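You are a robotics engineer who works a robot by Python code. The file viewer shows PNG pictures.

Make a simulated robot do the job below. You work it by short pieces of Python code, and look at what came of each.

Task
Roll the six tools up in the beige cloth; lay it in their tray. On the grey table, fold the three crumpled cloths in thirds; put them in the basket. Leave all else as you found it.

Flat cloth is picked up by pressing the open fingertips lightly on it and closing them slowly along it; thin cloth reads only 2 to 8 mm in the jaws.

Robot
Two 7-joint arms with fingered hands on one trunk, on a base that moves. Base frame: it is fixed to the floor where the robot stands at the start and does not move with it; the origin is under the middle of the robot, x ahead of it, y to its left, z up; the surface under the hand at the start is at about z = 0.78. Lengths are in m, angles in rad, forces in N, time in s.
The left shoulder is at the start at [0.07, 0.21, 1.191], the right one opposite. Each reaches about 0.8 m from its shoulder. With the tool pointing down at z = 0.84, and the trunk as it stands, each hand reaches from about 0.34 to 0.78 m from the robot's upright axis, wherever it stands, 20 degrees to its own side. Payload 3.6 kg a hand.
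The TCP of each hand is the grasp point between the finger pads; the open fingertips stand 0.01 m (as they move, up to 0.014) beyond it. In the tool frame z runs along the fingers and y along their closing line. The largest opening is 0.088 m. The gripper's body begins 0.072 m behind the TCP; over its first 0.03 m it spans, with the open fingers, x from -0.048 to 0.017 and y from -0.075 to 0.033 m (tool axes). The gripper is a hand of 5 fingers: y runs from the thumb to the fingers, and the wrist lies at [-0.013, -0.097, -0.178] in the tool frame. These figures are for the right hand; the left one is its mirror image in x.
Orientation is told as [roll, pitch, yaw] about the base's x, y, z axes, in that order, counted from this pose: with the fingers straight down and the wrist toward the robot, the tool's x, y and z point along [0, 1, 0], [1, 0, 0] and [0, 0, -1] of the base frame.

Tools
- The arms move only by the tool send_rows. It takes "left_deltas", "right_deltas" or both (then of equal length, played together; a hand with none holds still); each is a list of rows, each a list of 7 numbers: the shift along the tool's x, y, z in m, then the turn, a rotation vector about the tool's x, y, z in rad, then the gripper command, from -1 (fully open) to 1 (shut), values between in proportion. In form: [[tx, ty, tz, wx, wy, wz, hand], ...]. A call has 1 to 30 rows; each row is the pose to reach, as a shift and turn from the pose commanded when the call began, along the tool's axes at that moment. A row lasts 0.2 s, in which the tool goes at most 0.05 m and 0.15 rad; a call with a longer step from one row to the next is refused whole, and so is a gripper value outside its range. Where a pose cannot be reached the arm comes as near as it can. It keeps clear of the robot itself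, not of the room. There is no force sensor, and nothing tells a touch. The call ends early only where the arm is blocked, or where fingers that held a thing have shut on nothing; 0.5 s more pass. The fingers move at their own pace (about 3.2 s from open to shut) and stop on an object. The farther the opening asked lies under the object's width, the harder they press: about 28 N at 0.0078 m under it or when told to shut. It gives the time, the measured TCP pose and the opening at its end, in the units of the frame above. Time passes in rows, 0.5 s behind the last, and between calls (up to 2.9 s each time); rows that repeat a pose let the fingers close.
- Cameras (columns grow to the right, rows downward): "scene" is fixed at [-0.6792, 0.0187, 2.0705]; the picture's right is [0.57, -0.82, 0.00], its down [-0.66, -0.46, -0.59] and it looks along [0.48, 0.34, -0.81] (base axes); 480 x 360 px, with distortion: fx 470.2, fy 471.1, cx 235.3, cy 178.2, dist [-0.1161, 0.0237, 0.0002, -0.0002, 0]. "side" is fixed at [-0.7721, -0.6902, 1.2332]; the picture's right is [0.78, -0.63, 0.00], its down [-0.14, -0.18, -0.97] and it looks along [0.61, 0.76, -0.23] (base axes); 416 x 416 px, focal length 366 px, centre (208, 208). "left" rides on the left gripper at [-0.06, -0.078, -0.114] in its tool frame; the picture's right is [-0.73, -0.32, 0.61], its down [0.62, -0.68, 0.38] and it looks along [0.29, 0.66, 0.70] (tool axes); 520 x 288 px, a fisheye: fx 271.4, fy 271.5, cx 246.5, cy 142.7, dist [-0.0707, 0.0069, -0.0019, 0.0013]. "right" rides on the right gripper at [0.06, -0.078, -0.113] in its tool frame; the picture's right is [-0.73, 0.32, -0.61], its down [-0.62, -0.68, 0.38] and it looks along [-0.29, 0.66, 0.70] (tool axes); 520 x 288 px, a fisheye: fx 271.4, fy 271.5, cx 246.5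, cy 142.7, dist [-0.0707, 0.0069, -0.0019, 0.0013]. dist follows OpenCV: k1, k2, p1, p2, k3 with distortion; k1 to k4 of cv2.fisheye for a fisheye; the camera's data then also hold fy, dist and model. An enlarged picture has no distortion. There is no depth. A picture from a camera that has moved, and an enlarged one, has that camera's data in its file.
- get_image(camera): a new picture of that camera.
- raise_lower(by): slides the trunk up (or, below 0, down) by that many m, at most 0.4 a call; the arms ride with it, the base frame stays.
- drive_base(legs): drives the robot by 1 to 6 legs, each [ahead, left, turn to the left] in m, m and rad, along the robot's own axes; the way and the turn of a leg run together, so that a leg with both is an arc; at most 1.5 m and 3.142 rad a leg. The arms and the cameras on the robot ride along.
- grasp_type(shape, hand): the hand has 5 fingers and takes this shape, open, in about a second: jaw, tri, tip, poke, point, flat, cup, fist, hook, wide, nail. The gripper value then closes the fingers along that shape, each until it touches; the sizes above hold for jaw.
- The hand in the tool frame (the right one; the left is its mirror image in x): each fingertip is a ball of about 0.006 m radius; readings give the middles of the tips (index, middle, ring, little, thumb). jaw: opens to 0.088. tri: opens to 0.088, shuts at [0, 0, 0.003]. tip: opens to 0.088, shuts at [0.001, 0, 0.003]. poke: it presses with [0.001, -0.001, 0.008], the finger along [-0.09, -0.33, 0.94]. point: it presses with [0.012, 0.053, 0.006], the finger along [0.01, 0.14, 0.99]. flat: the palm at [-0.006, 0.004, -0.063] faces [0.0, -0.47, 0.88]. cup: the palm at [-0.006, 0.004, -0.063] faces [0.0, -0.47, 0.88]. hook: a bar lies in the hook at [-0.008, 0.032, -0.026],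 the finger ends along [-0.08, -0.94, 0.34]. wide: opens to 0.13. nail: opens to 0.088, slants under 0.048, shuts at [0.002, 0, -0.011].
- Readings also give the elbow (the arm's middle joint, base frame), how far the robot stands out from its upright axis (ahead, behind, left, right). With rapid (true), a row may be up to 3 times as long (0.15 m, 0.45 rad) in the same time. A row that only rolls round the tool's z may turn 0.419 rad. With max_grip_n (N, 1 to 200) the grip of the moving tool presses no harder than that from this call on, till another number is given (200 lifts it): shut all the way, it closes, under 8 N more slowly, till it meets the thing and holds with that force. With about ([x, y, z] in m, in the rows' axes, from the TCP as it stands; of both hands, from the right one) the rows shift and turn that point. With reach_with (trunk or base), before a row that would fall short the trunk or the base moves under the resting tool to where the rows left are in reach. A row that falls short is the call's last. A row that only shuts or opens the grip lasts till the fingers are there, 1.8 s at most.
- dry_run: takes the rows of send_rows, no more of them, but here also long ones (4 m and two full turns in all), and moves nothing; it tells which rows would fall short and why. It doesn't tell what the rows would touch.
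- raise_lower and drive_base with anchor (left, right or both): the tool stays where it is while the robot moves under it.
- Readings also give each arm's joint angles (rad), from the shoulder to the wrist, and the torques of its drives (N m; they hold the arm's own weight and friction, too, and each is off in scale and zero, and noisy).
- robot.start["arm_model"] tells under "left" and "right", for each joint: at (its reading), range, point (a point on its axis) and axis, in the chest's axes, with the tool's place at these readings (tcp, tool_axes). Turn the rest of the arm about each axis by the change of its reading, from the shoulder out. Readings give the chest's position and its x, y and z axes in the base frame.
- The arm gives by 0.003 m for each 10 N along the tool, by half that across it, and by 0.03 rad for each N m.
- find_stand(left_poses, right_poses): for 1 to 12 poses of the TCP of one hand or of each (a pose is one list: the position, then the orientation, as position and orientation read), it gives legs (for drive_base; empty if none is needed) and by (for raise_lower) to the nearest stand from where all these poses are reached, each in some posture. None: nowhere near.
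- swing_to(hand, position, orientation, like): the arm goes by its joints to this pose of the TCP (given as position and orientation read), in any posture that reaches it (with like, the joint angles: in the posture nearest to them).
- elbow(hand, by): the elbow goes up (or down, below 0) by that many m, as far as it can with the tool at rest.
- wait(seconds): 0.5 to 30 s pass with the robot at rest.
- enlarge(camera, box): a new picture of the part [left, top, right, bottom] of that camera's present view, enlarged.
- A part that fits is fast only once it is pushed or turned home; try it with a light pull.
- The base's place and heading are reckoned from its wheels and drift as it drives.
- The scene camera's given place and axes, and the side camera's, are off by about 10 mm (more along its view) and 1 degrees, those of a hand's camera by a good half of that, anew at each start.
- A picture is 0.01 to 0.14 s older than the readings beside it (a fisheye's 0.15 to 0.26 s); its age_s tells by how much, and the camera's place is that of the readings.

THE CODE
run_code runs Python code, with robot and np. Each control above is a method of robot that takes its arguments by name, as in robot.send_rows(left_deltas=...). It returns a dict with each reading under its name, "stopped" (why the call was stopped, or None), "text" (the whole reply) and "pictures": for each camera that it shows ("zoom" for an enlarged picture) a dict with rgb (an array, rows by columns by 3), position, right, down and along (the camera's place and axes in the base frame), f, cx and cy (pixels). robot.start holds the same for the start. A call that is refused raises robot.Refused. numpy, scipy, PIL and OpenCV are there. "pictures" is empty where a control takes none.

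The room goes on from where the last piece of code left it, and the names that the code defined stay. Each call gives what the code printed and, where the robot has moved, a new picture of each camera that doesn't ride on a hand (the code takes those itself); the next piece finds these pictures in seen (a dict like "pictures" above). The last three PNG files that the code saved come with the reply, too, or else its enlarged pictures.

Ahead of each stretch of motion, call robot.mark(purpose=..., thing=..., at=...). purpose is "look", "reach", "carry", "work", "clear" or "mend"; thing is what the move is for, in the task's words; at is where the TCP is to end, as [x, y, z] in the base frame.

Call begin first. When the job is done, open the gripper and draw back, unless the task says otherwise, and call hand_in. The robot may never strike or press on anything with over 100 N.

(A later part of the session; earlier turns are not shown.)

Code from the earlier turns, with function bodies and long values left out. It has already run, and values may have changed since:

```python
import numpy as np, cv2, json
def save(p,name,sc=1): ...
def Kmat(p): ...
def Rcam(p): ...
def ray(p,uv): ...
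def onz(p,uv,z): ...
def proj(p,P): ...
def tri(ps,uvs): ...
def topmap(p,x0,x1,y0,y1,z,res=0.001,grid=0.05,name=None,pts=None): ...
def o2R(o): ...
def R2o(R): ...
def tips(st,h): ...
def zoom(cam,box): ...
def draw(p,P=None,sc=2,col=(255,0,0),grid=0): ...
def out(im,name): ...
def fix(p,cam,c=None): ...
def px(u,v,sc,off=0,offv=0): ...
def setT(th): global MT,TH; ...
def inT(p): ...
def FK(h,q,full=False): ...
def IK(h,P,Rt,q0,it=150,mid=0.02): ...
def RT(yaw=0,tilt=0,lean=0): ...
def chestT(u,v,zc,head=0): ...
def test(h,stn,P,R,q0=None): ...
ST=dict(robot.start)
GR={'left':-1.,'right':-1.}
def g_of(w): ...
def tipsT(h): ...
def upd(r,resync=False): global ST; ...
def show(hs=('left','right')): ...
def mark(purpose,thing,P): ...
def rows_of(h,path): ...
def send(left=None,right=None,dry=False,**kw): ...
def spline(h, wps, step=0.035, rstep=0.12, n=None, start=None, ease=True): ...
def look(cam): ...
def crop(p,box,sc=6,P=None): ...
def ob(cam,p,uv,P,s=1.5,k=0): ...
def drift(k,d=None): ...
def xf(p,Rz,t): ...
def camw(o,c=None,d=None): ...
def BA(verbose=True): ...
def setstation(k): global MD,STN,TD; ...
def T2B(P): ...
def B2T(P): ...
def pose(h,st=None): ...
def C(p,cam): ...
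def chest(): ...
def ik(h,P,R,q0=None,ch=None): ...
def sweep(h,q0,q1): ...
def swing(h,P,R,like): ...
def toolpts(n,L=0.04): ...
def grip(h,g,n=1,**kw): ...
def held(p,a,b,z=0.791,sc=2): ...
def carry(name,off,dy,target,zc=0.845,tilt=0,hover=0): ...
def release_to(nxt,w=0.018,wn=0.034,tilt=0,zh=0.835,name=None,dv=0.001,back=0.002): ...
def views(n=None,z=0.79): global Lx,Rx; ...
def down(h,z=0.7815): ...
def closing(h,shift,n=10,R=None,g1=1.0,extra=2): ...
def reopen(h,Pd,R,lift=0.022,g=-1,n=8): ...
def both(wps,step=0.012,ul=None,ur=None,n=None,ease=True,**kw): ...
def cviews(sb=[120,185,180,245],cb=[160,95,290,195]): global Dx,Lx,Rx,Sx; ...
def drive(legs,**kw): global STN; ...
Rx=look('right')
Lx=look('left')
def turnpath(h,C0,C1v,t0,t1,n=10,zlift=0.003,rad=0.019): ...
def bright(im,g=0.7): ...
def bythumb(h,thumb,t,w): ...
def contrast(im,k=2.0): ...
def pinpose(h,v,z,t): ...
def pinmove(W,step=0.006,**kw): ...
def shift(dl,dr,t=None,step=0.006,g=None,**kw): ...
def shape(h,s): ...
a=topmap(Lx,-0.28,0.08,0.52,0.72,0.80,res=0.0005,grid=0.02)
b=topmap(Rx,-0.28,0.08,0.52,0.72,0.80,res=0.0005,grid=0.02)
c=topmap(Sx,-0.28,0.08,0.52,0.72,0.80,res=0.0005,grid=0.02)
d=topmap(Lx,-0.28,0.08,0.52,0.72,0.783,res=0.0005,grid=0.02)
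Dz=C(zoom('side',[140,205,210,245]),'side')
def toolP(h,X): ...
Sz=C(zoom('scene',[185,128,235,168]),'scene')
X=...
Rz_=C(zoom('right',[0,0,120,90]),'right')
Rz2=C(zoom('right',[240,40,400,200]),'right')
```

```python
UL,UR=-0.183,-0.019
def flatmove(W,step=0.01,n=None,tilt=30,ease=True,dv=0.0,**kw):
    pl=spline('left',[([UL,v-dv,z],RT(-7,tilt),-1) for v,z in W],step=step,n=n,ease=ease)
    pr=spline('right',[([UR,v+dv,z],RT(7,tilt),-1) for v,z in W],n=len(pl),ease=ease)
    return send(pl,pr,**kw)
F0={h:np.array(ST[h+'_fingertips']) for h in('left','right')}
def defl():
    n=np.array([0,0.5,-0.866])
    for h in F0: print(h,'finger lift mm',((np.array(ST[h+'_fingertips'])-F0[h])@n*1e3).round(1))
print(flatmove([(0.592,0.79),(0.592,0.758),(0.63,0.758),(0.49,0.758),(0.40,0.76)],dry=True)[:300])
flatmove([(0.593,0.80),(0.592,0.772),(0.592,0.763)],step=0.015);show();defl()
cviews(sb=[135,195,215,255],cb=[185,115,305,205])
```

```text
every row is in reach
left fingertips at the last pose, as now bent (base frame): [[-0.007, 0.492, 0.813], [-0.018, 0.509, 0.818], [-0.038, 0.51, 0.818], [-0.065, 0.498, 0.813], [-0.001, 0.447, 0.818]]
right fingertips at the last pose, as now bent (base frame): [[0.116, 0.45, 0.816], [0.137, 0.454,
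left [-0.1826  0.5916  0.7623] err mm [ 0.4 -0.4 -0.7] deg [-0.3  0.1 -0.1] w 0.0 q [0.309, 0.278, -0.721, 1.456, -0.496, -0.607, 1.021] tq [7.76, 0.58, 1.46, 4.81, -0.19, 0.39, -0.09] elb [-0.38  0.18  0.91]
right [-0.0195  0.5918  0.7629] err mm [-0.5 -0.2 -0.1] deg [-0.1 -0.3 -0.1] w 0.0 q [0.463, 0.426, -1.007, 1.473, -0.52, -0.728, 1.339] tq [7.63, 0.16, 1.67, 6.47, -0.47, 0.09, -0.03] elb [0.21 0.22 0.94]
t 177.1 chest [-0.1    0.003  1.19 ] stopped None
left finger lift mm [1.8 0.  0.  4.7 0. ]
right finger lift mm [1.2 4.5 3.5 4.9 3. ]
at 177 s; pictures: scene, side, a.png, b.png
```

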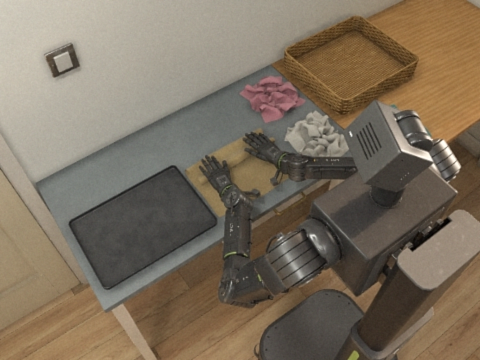

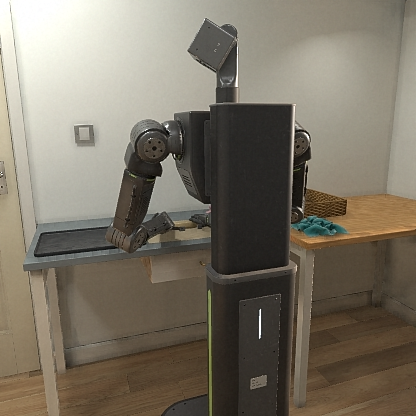

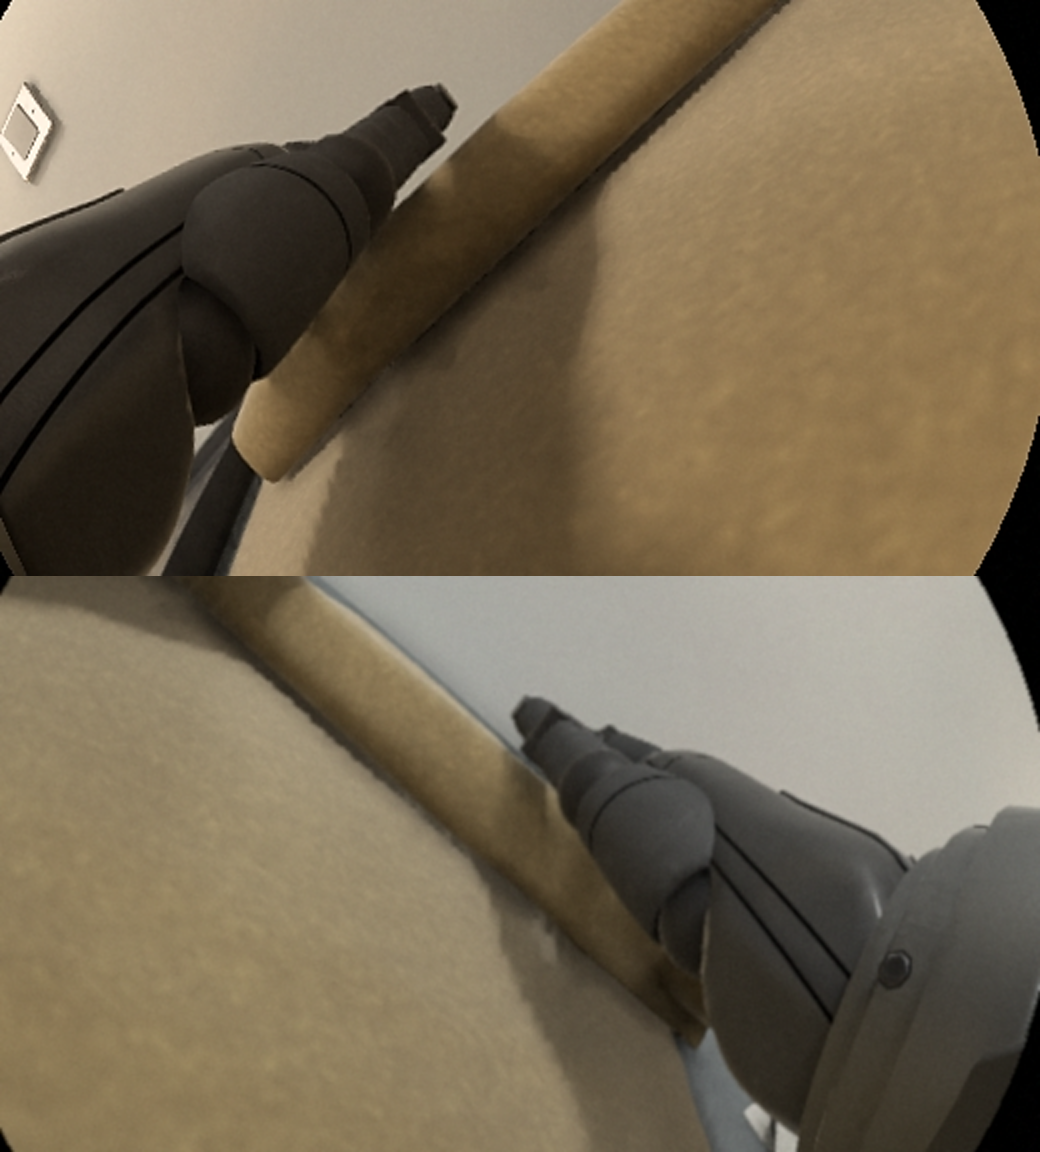

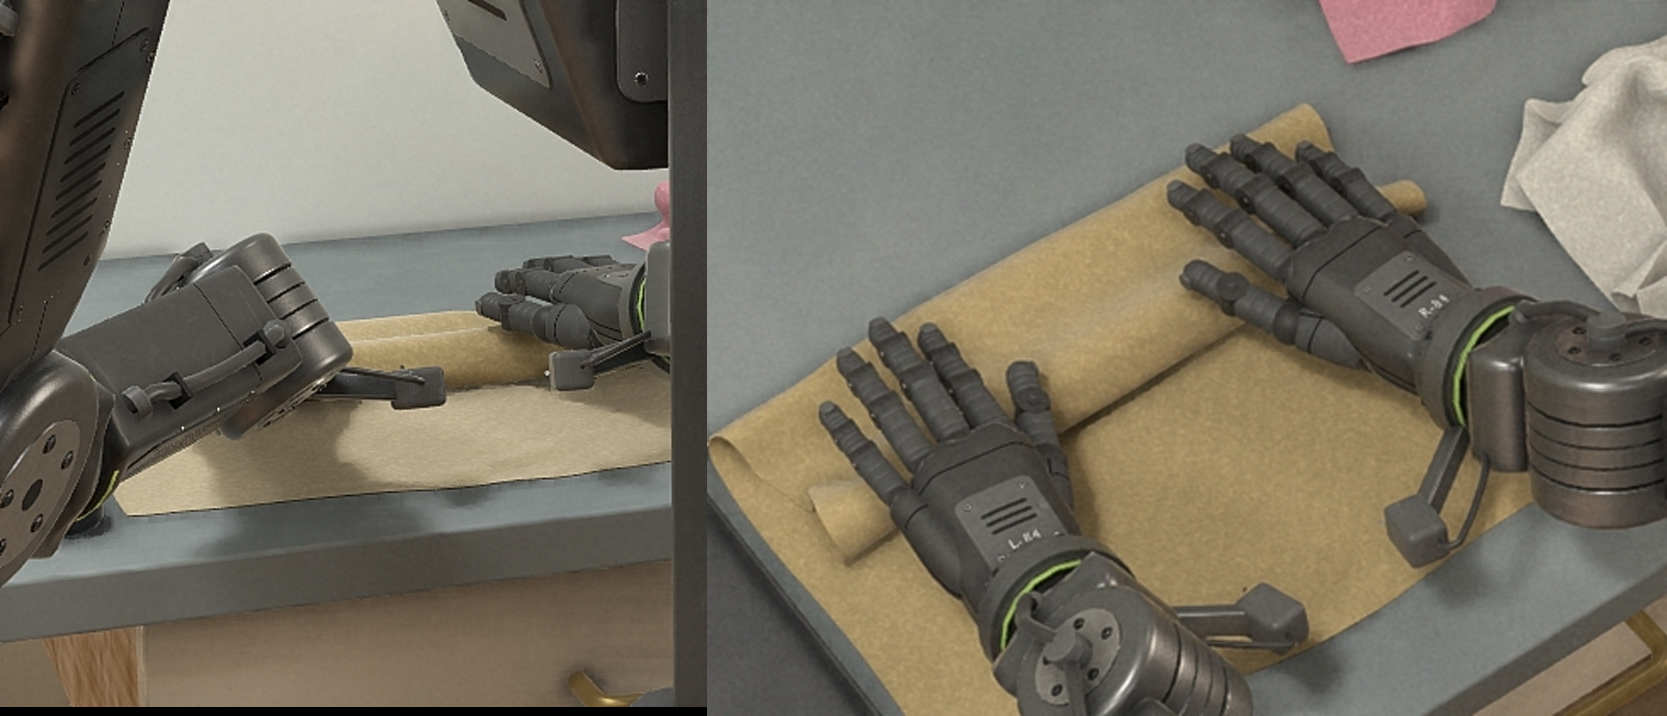

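```python
import inspect
show()
cviews()
```

```text
left [-0.1826  0.5916  0.7623] err mm [ 0.4 -0.4 -0.7] deg [-0.3  0.1 -0.1] w 0.0 q [0.309, 0.278, -0.721, 1.456, -0.496, -0.607, 1.021] tq [7.76, 0.58, 1.46, 4.81, -0.19, 0.39, -0.09] elb [-0.38  0.18  0.91]
right [-0.0195  0.5918  0.7629] err mm [-0.5 -0.2 -0.1] deg [-0.1 -0.3 -0.1] w 0.0 q [0.463, 0.426, -1.007, 1.473, -0.52, -0.728, 1.339] tq [7.63, 0.16, 1.67, 6.47, -0.47, 0.09, -0.03] elb [0.21 0.22 0.94]
t 177.1 chest [-0.1    0.003  1.19 ] stopped None
at 177 s; pictures: a.png, b.png
```

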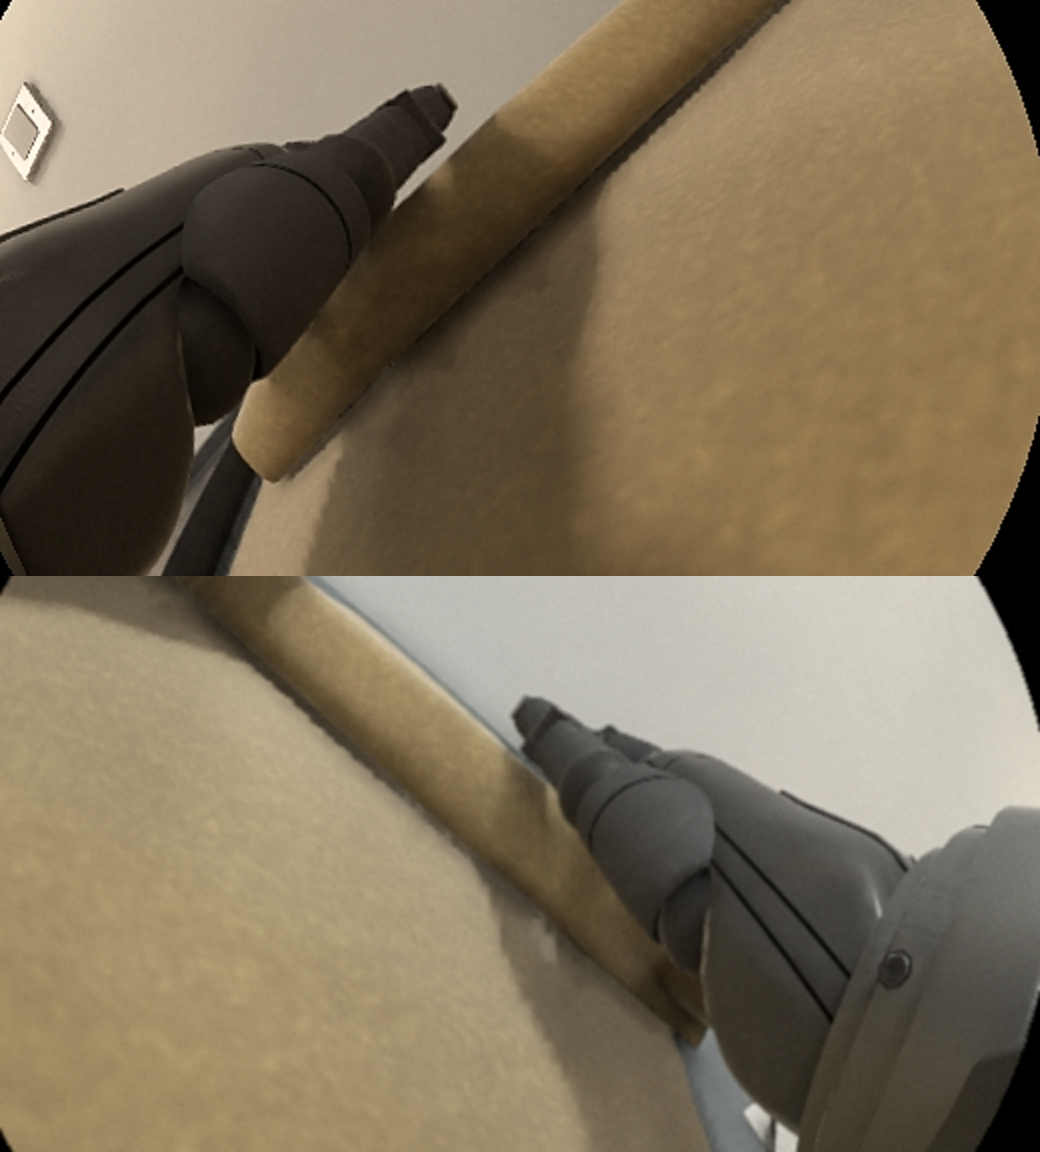

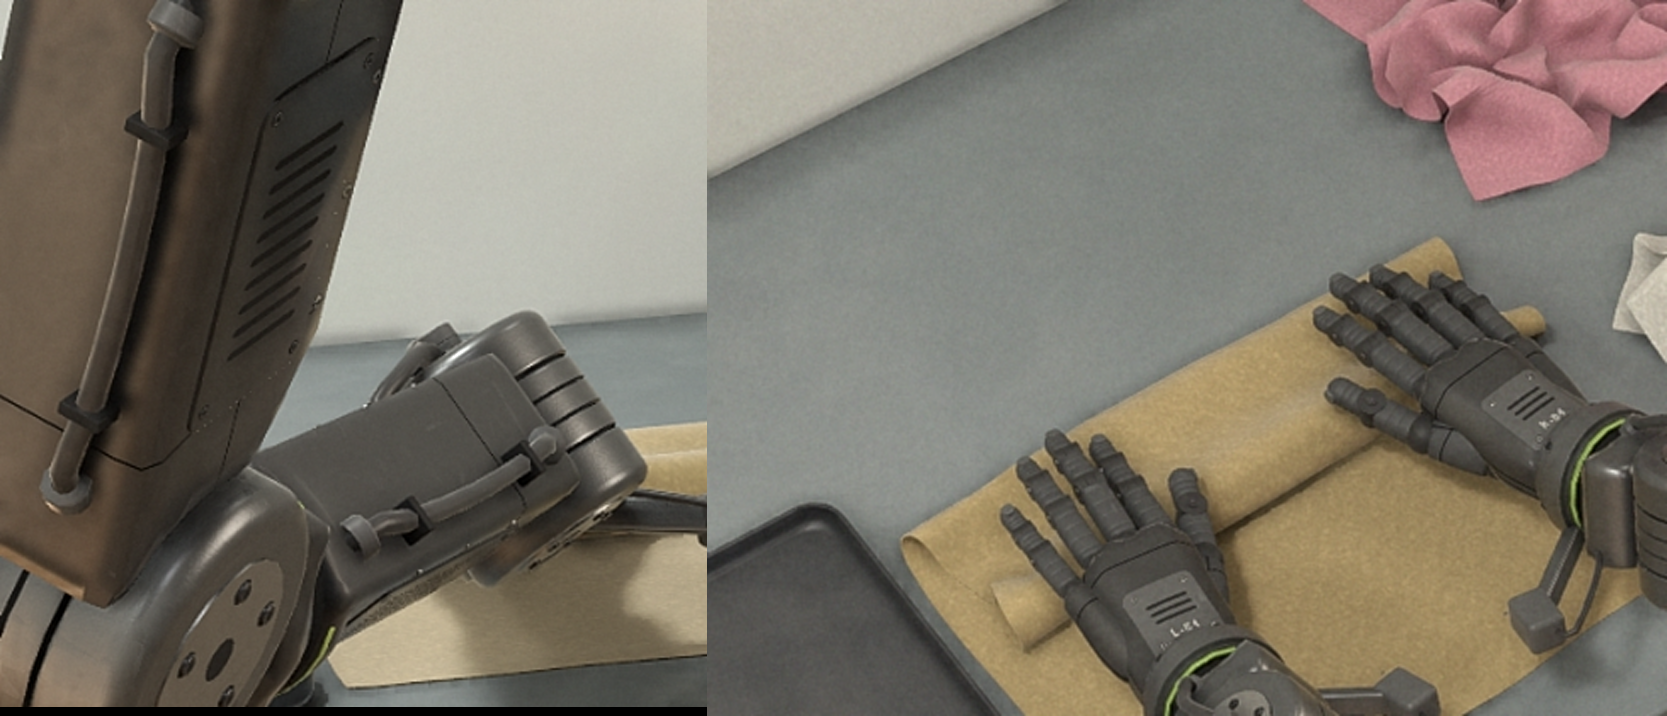

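```python
F0={h:np.array(ST[h+'_fingertips']) for h in ('left','right')}
for h in F0: print(h,F0[h].round(4).tolist()); print(tipsT(h).round(4))
mark('work','beige cloth roll with the six tools',[UL,0.61,0.759])
r=flatmove([(0.592,0.7590)],n=3,ease=False)
show();defl()
cviews()
```

```text
left [[-0.0087, 0.079, -0.0182], [0.0089, 0.089, -0.0157], [0.0268, 0.082, -0.0197], [0.0456, 0.0641, -0.0302], [-0.0341, 0.0464, -0.0397]]
[[-0.1665  0.6497  0.8172]
 [-0.1828  0.6617  0.82  ]
 [-0.2015  0.6559  0.8201]
 [-0.2227  0.6376  0.8204]
 [-0.1461  0.6079  0.8197]]
right [[0.0101, 0.0808, -0.0197], [-0.0095, 0.0892, -0.0173], [-0.0275, 0.0817, -0.0207], [-0.0461, 0.0624, -0.0301], [0.0336, 0.0472, -0.0394]]
[[-3.700e-02  6.504e-01  8.202e-01]
 [-1.860e-02  6.611e-01  8.224e-01]
 [ 3.000e-04  6.552e-01  8.217e-01]
 [ 2.130e-02  6.361e-01  8.203e-01]
 [-5.570e-02  6.089e-01  8.204e-01]]
left [-0.182   0.5921  0.7593] err mm [1.  0.1 0.3] deg [-0.2  0.1 -0.1] w 0.0 q [0.307, 0.271, -0.717, 1.442, -0.508, -0.597, 1.028] tq [7.03, 0.69, 1.3, 4.87, -0.29, 0.42, -0.02] elb [-0.38  0.18  0.91]
right [-0.0192  0.5922  0.7594] err mm [-0.2  0.2  0.4] deg [ 0.1 -0.2 -0.1] w 0.0 q [0.459, 0.421, -1.004, 1.459, -0.532, -0.717, 1.347] tq [7.41, 0.09, 1.84, 6.21, -0.52, 0.08, 0.02] elb [0.21 0.22 0.94]
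t 178.2 chest [-0.1    0.003  1.19 ] stopped None
left finger lift mm [-1.4  0.   0.   1.7  0. ]
right finger lift mm [0. 0. 0. 0. 0.]
at 178 s; pictures: scene, side, a.png, b.png
```

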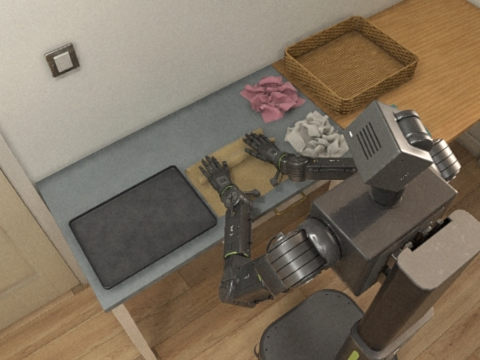

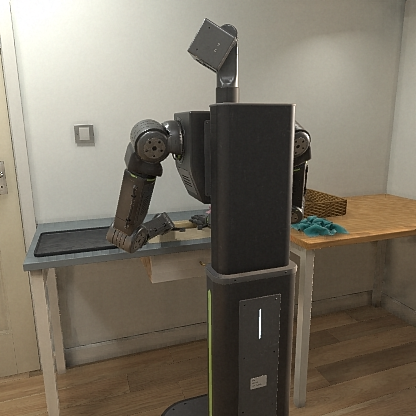

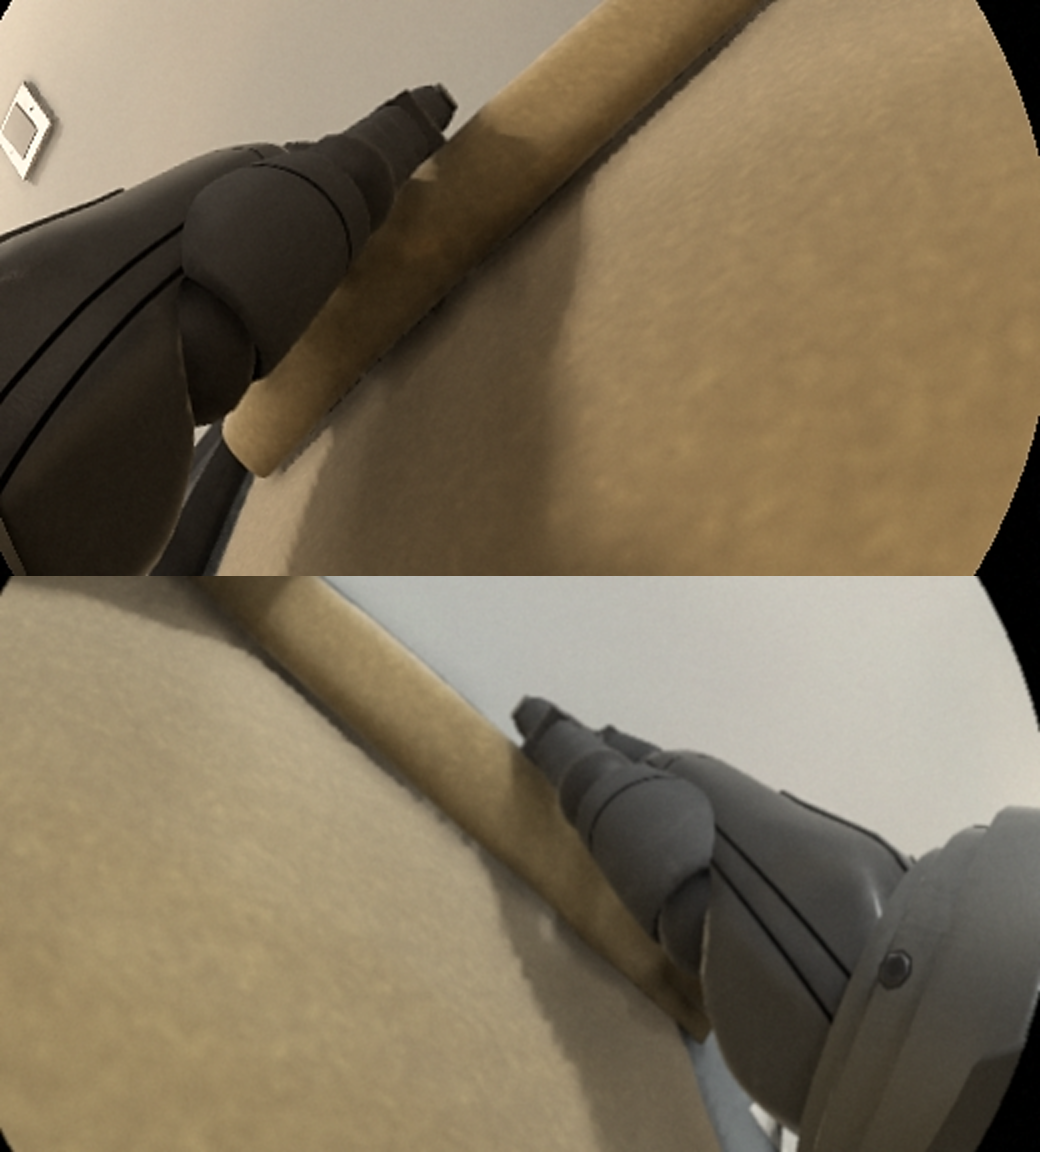

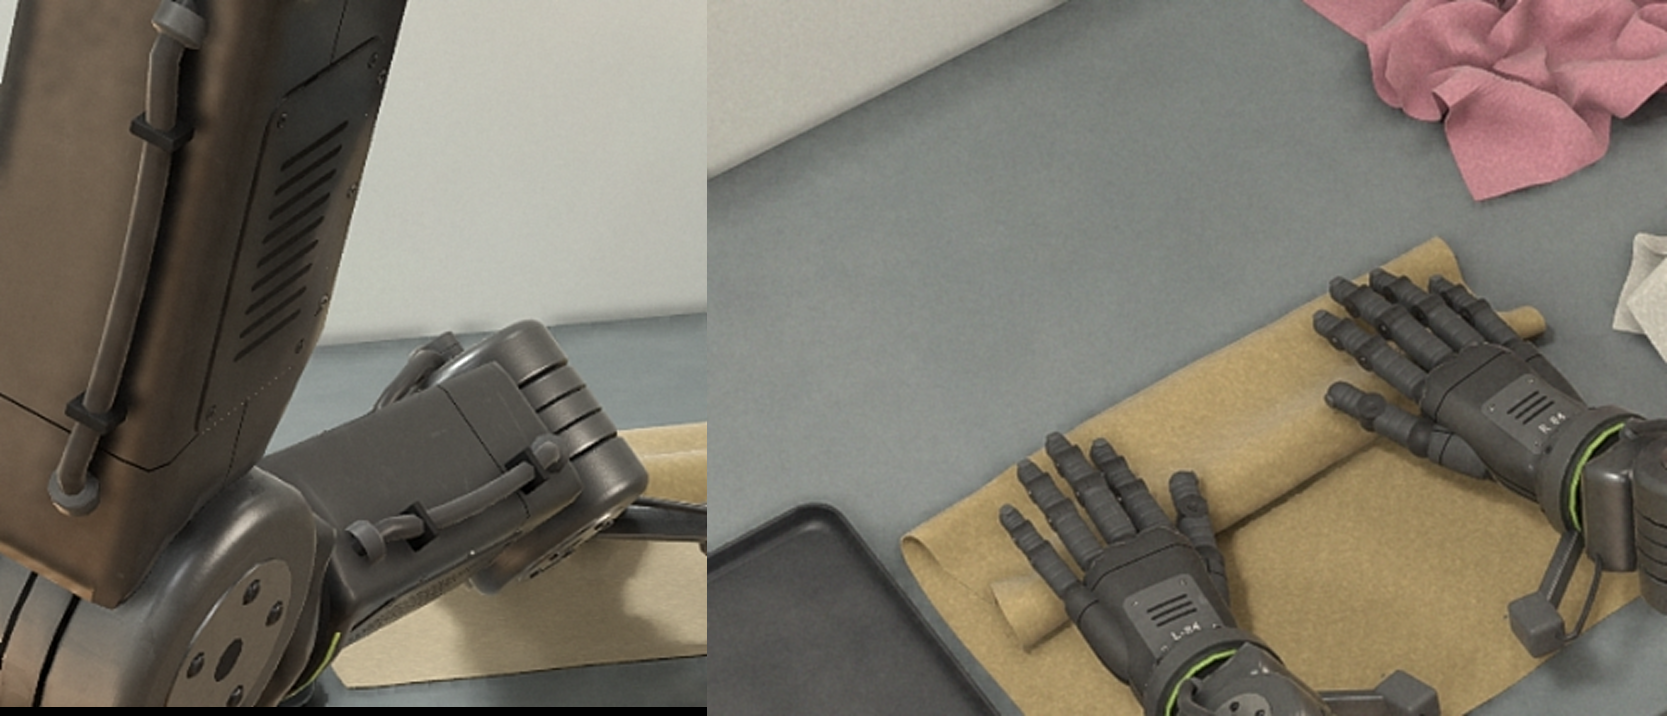

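```python
S0=Sx
r=flatmove([(0.594,0.7572),(0.612,0.7570)],n=7)
show();defl()
cviews()
```

```text
left [-0.182   0.6114  0.757 ] err mm [ 1.  -0.6  0. ] deg [-0.2  0.1 -0.1] w 0.0 q [0.36, 0.241, -0.712, 1.351, -0.499, -0.557, 1.026] tq [7.74, 0.0, 1.28, 4.78, -0.23, 0.33, -0.08] elb [-0.37  0.19  0.92]
right [-0.0199  0.6121  0.7573] err mm [-0.9  0.1  0.3] deg [ 0.1 -0.3 -0.2] w 0.0 q [0.499, 0.382, -0.997, 1.367, -0.522, -0.67, 1.344] tq [8.09, -0.04, 1.8, 6.52, -0.45, 0.03, 0.03] elb [0.2  0.23 0.94]
t 180.2 chest [-0.1    0.003  1.19 ] stopped None
left finger lift mm [-3.7  0.   0.   1.7  0.9]
right finger lift mm [0. 0. 0. 0. 0.]
at 180 s; pictures: scene, side, a.png, b.png
```

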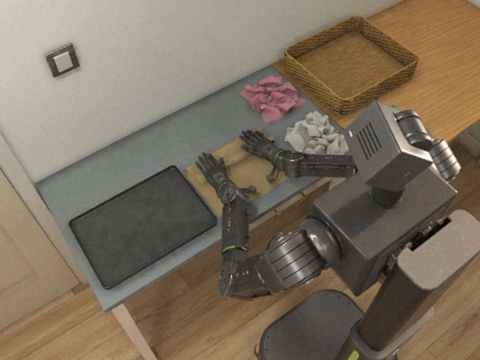

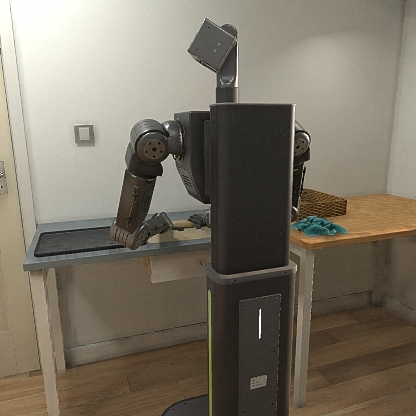

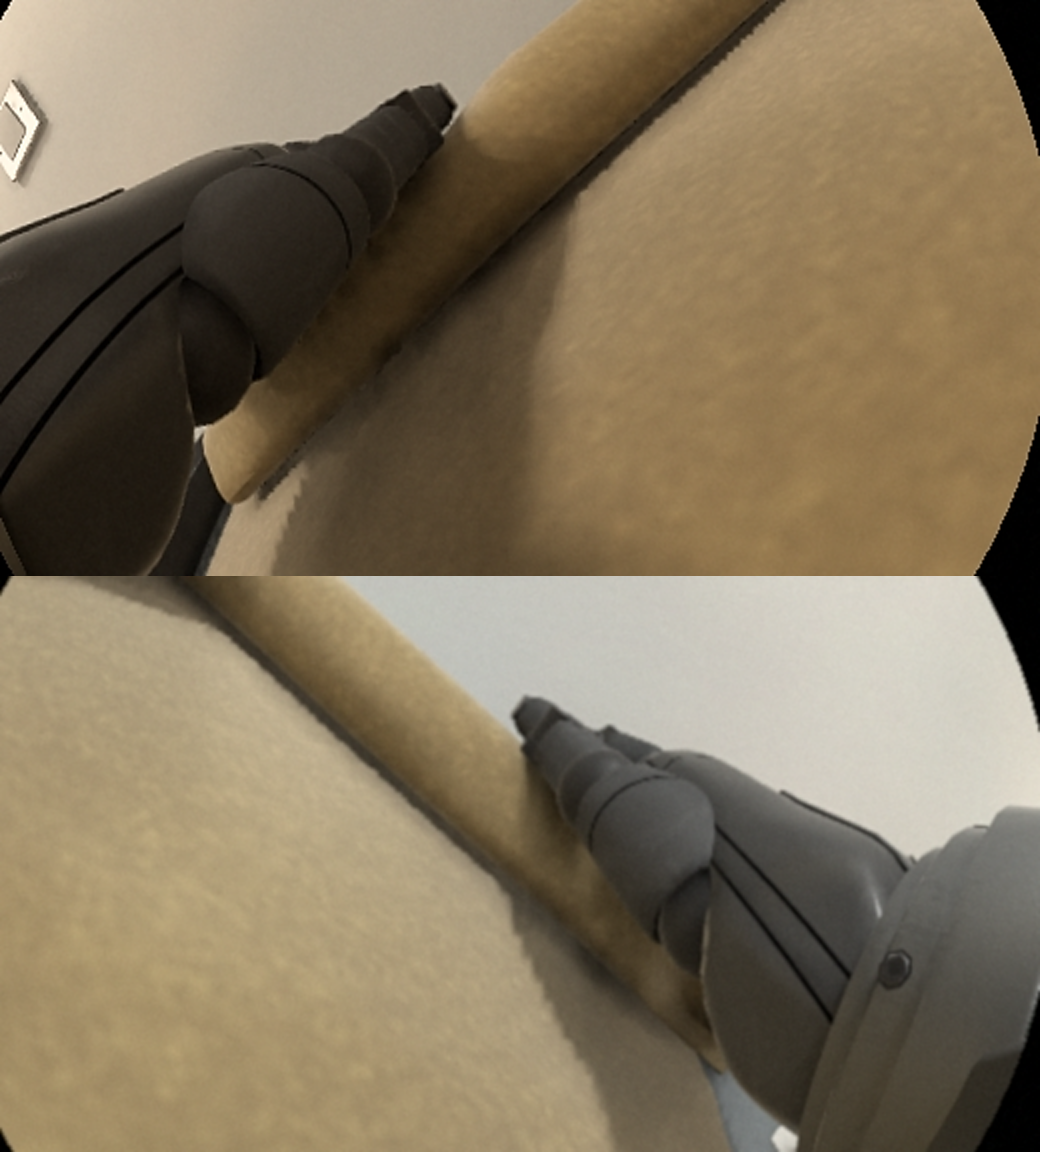

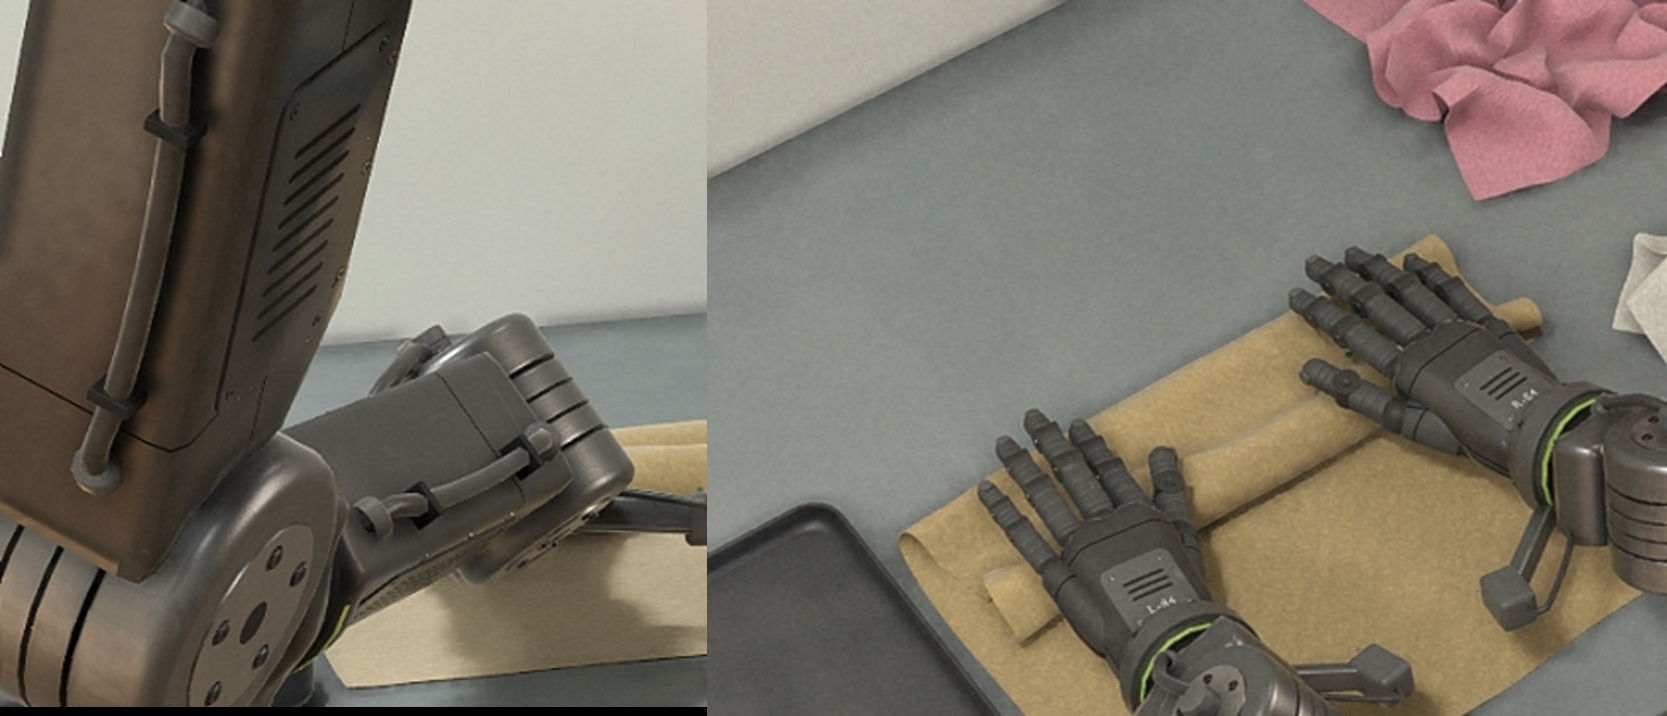

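```python
a=topmap(S0,-0.30,0.10,0.52,0.74,0.79,res=0.0004,grid=0.02)
b=topmap(Sx,-0.30,0.10,0.52,0.74,0.79,res=0.0004,grid=0.02)
out(np.vstack([a,b]),'a.png')
Z1=C(zoom('scene',[178,150,228,188]),'scene');Z2=C(zoom('scene',[240,120,290,158]),'scene')
out(np.hstack([draw(Z1,None,2),draw(Z2,None,2)]),'b.png')
print(tipsT('left').round(4),ST['left_fingertips'])
```

```text
[[-0.1641  0.6684  0.8084]
 [-0.1822  0.6814  0.8149]
 [-0.201   0.6756  0.8149]
 [-0.2221  0.6567  0.8168]
 [-0.1444  0.6282  0.8153]] [[-0.0107, 0.0765, -0.0154], [0.0089, 0.089, -0.0157], [0.0268, 0.082, -0.0197], [0.0454, 0.0644, -0.032], [-0.0352, 0.0475, -0.0401]]
at 180 s; pictures: a.png, b.png
```

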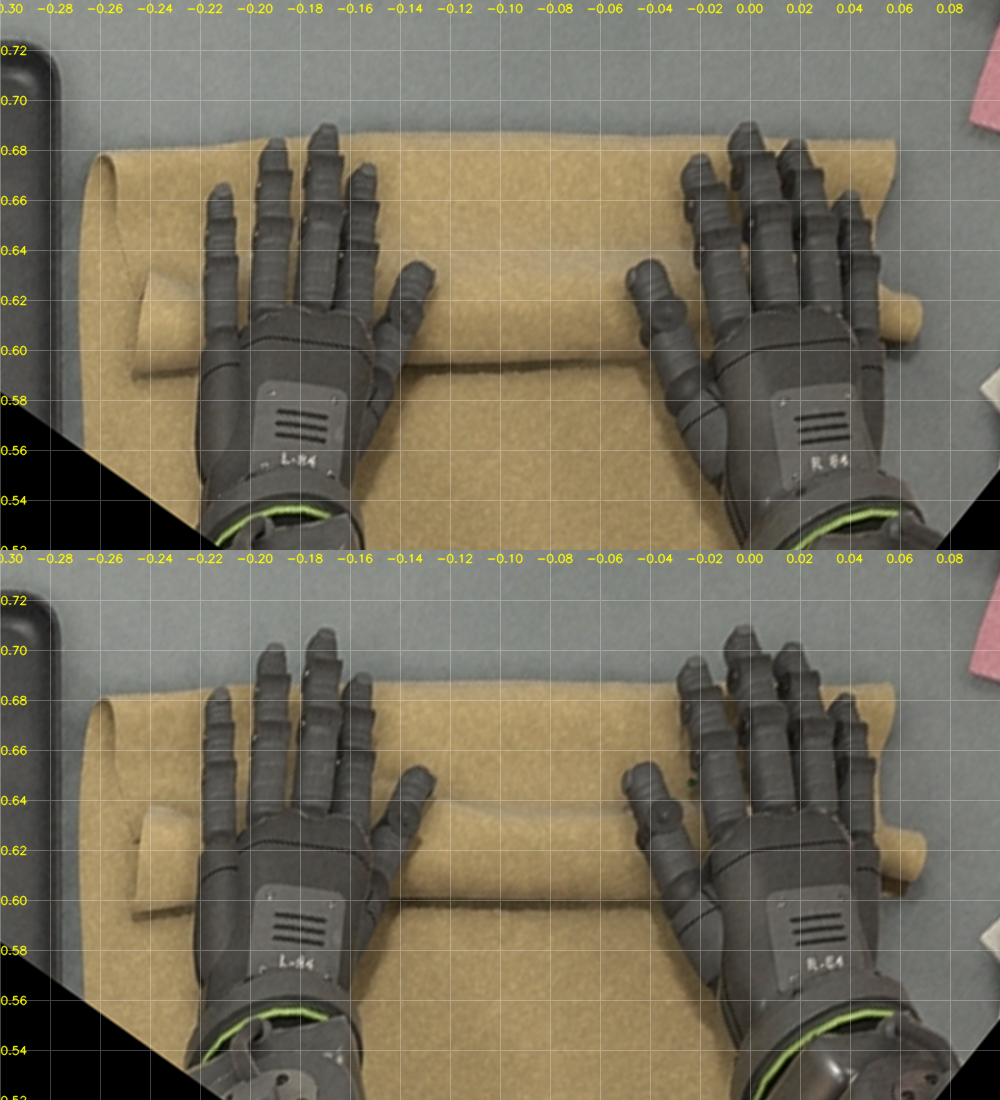

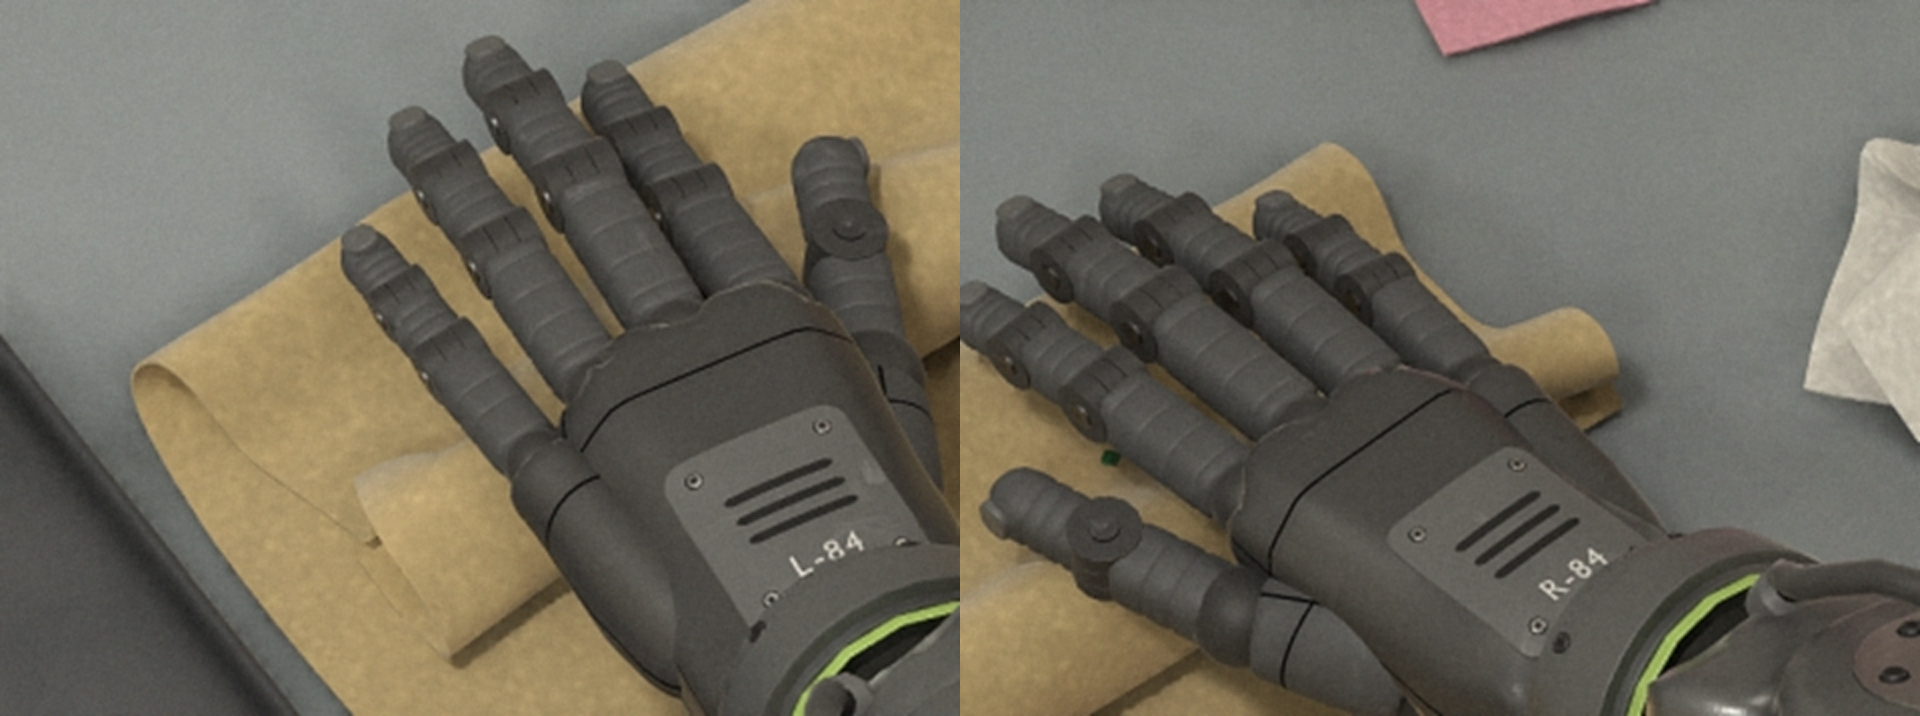

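```python
S1=Sx
r=flatmove([(0.633,0.7567)],n=6)
show();defl()
cviews()
a=topmap(S1,-0.30,0.10,0.52,0.74,0.79,res=0.0004,grid=0.02)
b=topmap(Sx,-0.30,0.10,0.52,0.74,0.79,res=0.0004,grid=0.02)
out(np.vstack([a,b]),'b.png')
Z1=C(zoom('scene',[178,150,228,188]),'scene');Z2=C(zoom('scene',[240,120,290,158]),'scene')
out(np.hstack([draw(Z1,None,2),draw(Z2,None,2)]),'c.png')
```

```text
left [-0.1826  0.6329  0.7569] err mm [ 0.4 -0.1  0.2] deg [-0.2  0.1 -0.1] w 0.0 q [0.421, 0.211, -0.707, 1.25, -0.485, -0.515, 1.023] tq [8.17, 0.62, 1.25, 4.5, -0.21, 0.27, -0.07] elb [-0.36  0.21  0.92]
right [-0.0193  0.6331  0.7572] err mm [-0.3  0.1  0.5] deg [ 0.1 -0.2 -0.1] w 0.0 q [0.545, 0.346, -0.988, 1.271, -0.51, -0.62, 1.34] tq [8.52, 0.02, 1.63, 6.54, -0.46, 0.02, 0.01] elb [0.19 0.24 0.94]
t 182.1 chest [-0.1    0.003  1.19 ] stopped None
left finger lift mm [-0.1  0.   0.   1.7 -0.2]
right finger lift mm [0. 0. 0. 0. 0.]
at 182 s; pictures: scene, side, a.png, b.png, c.png
```

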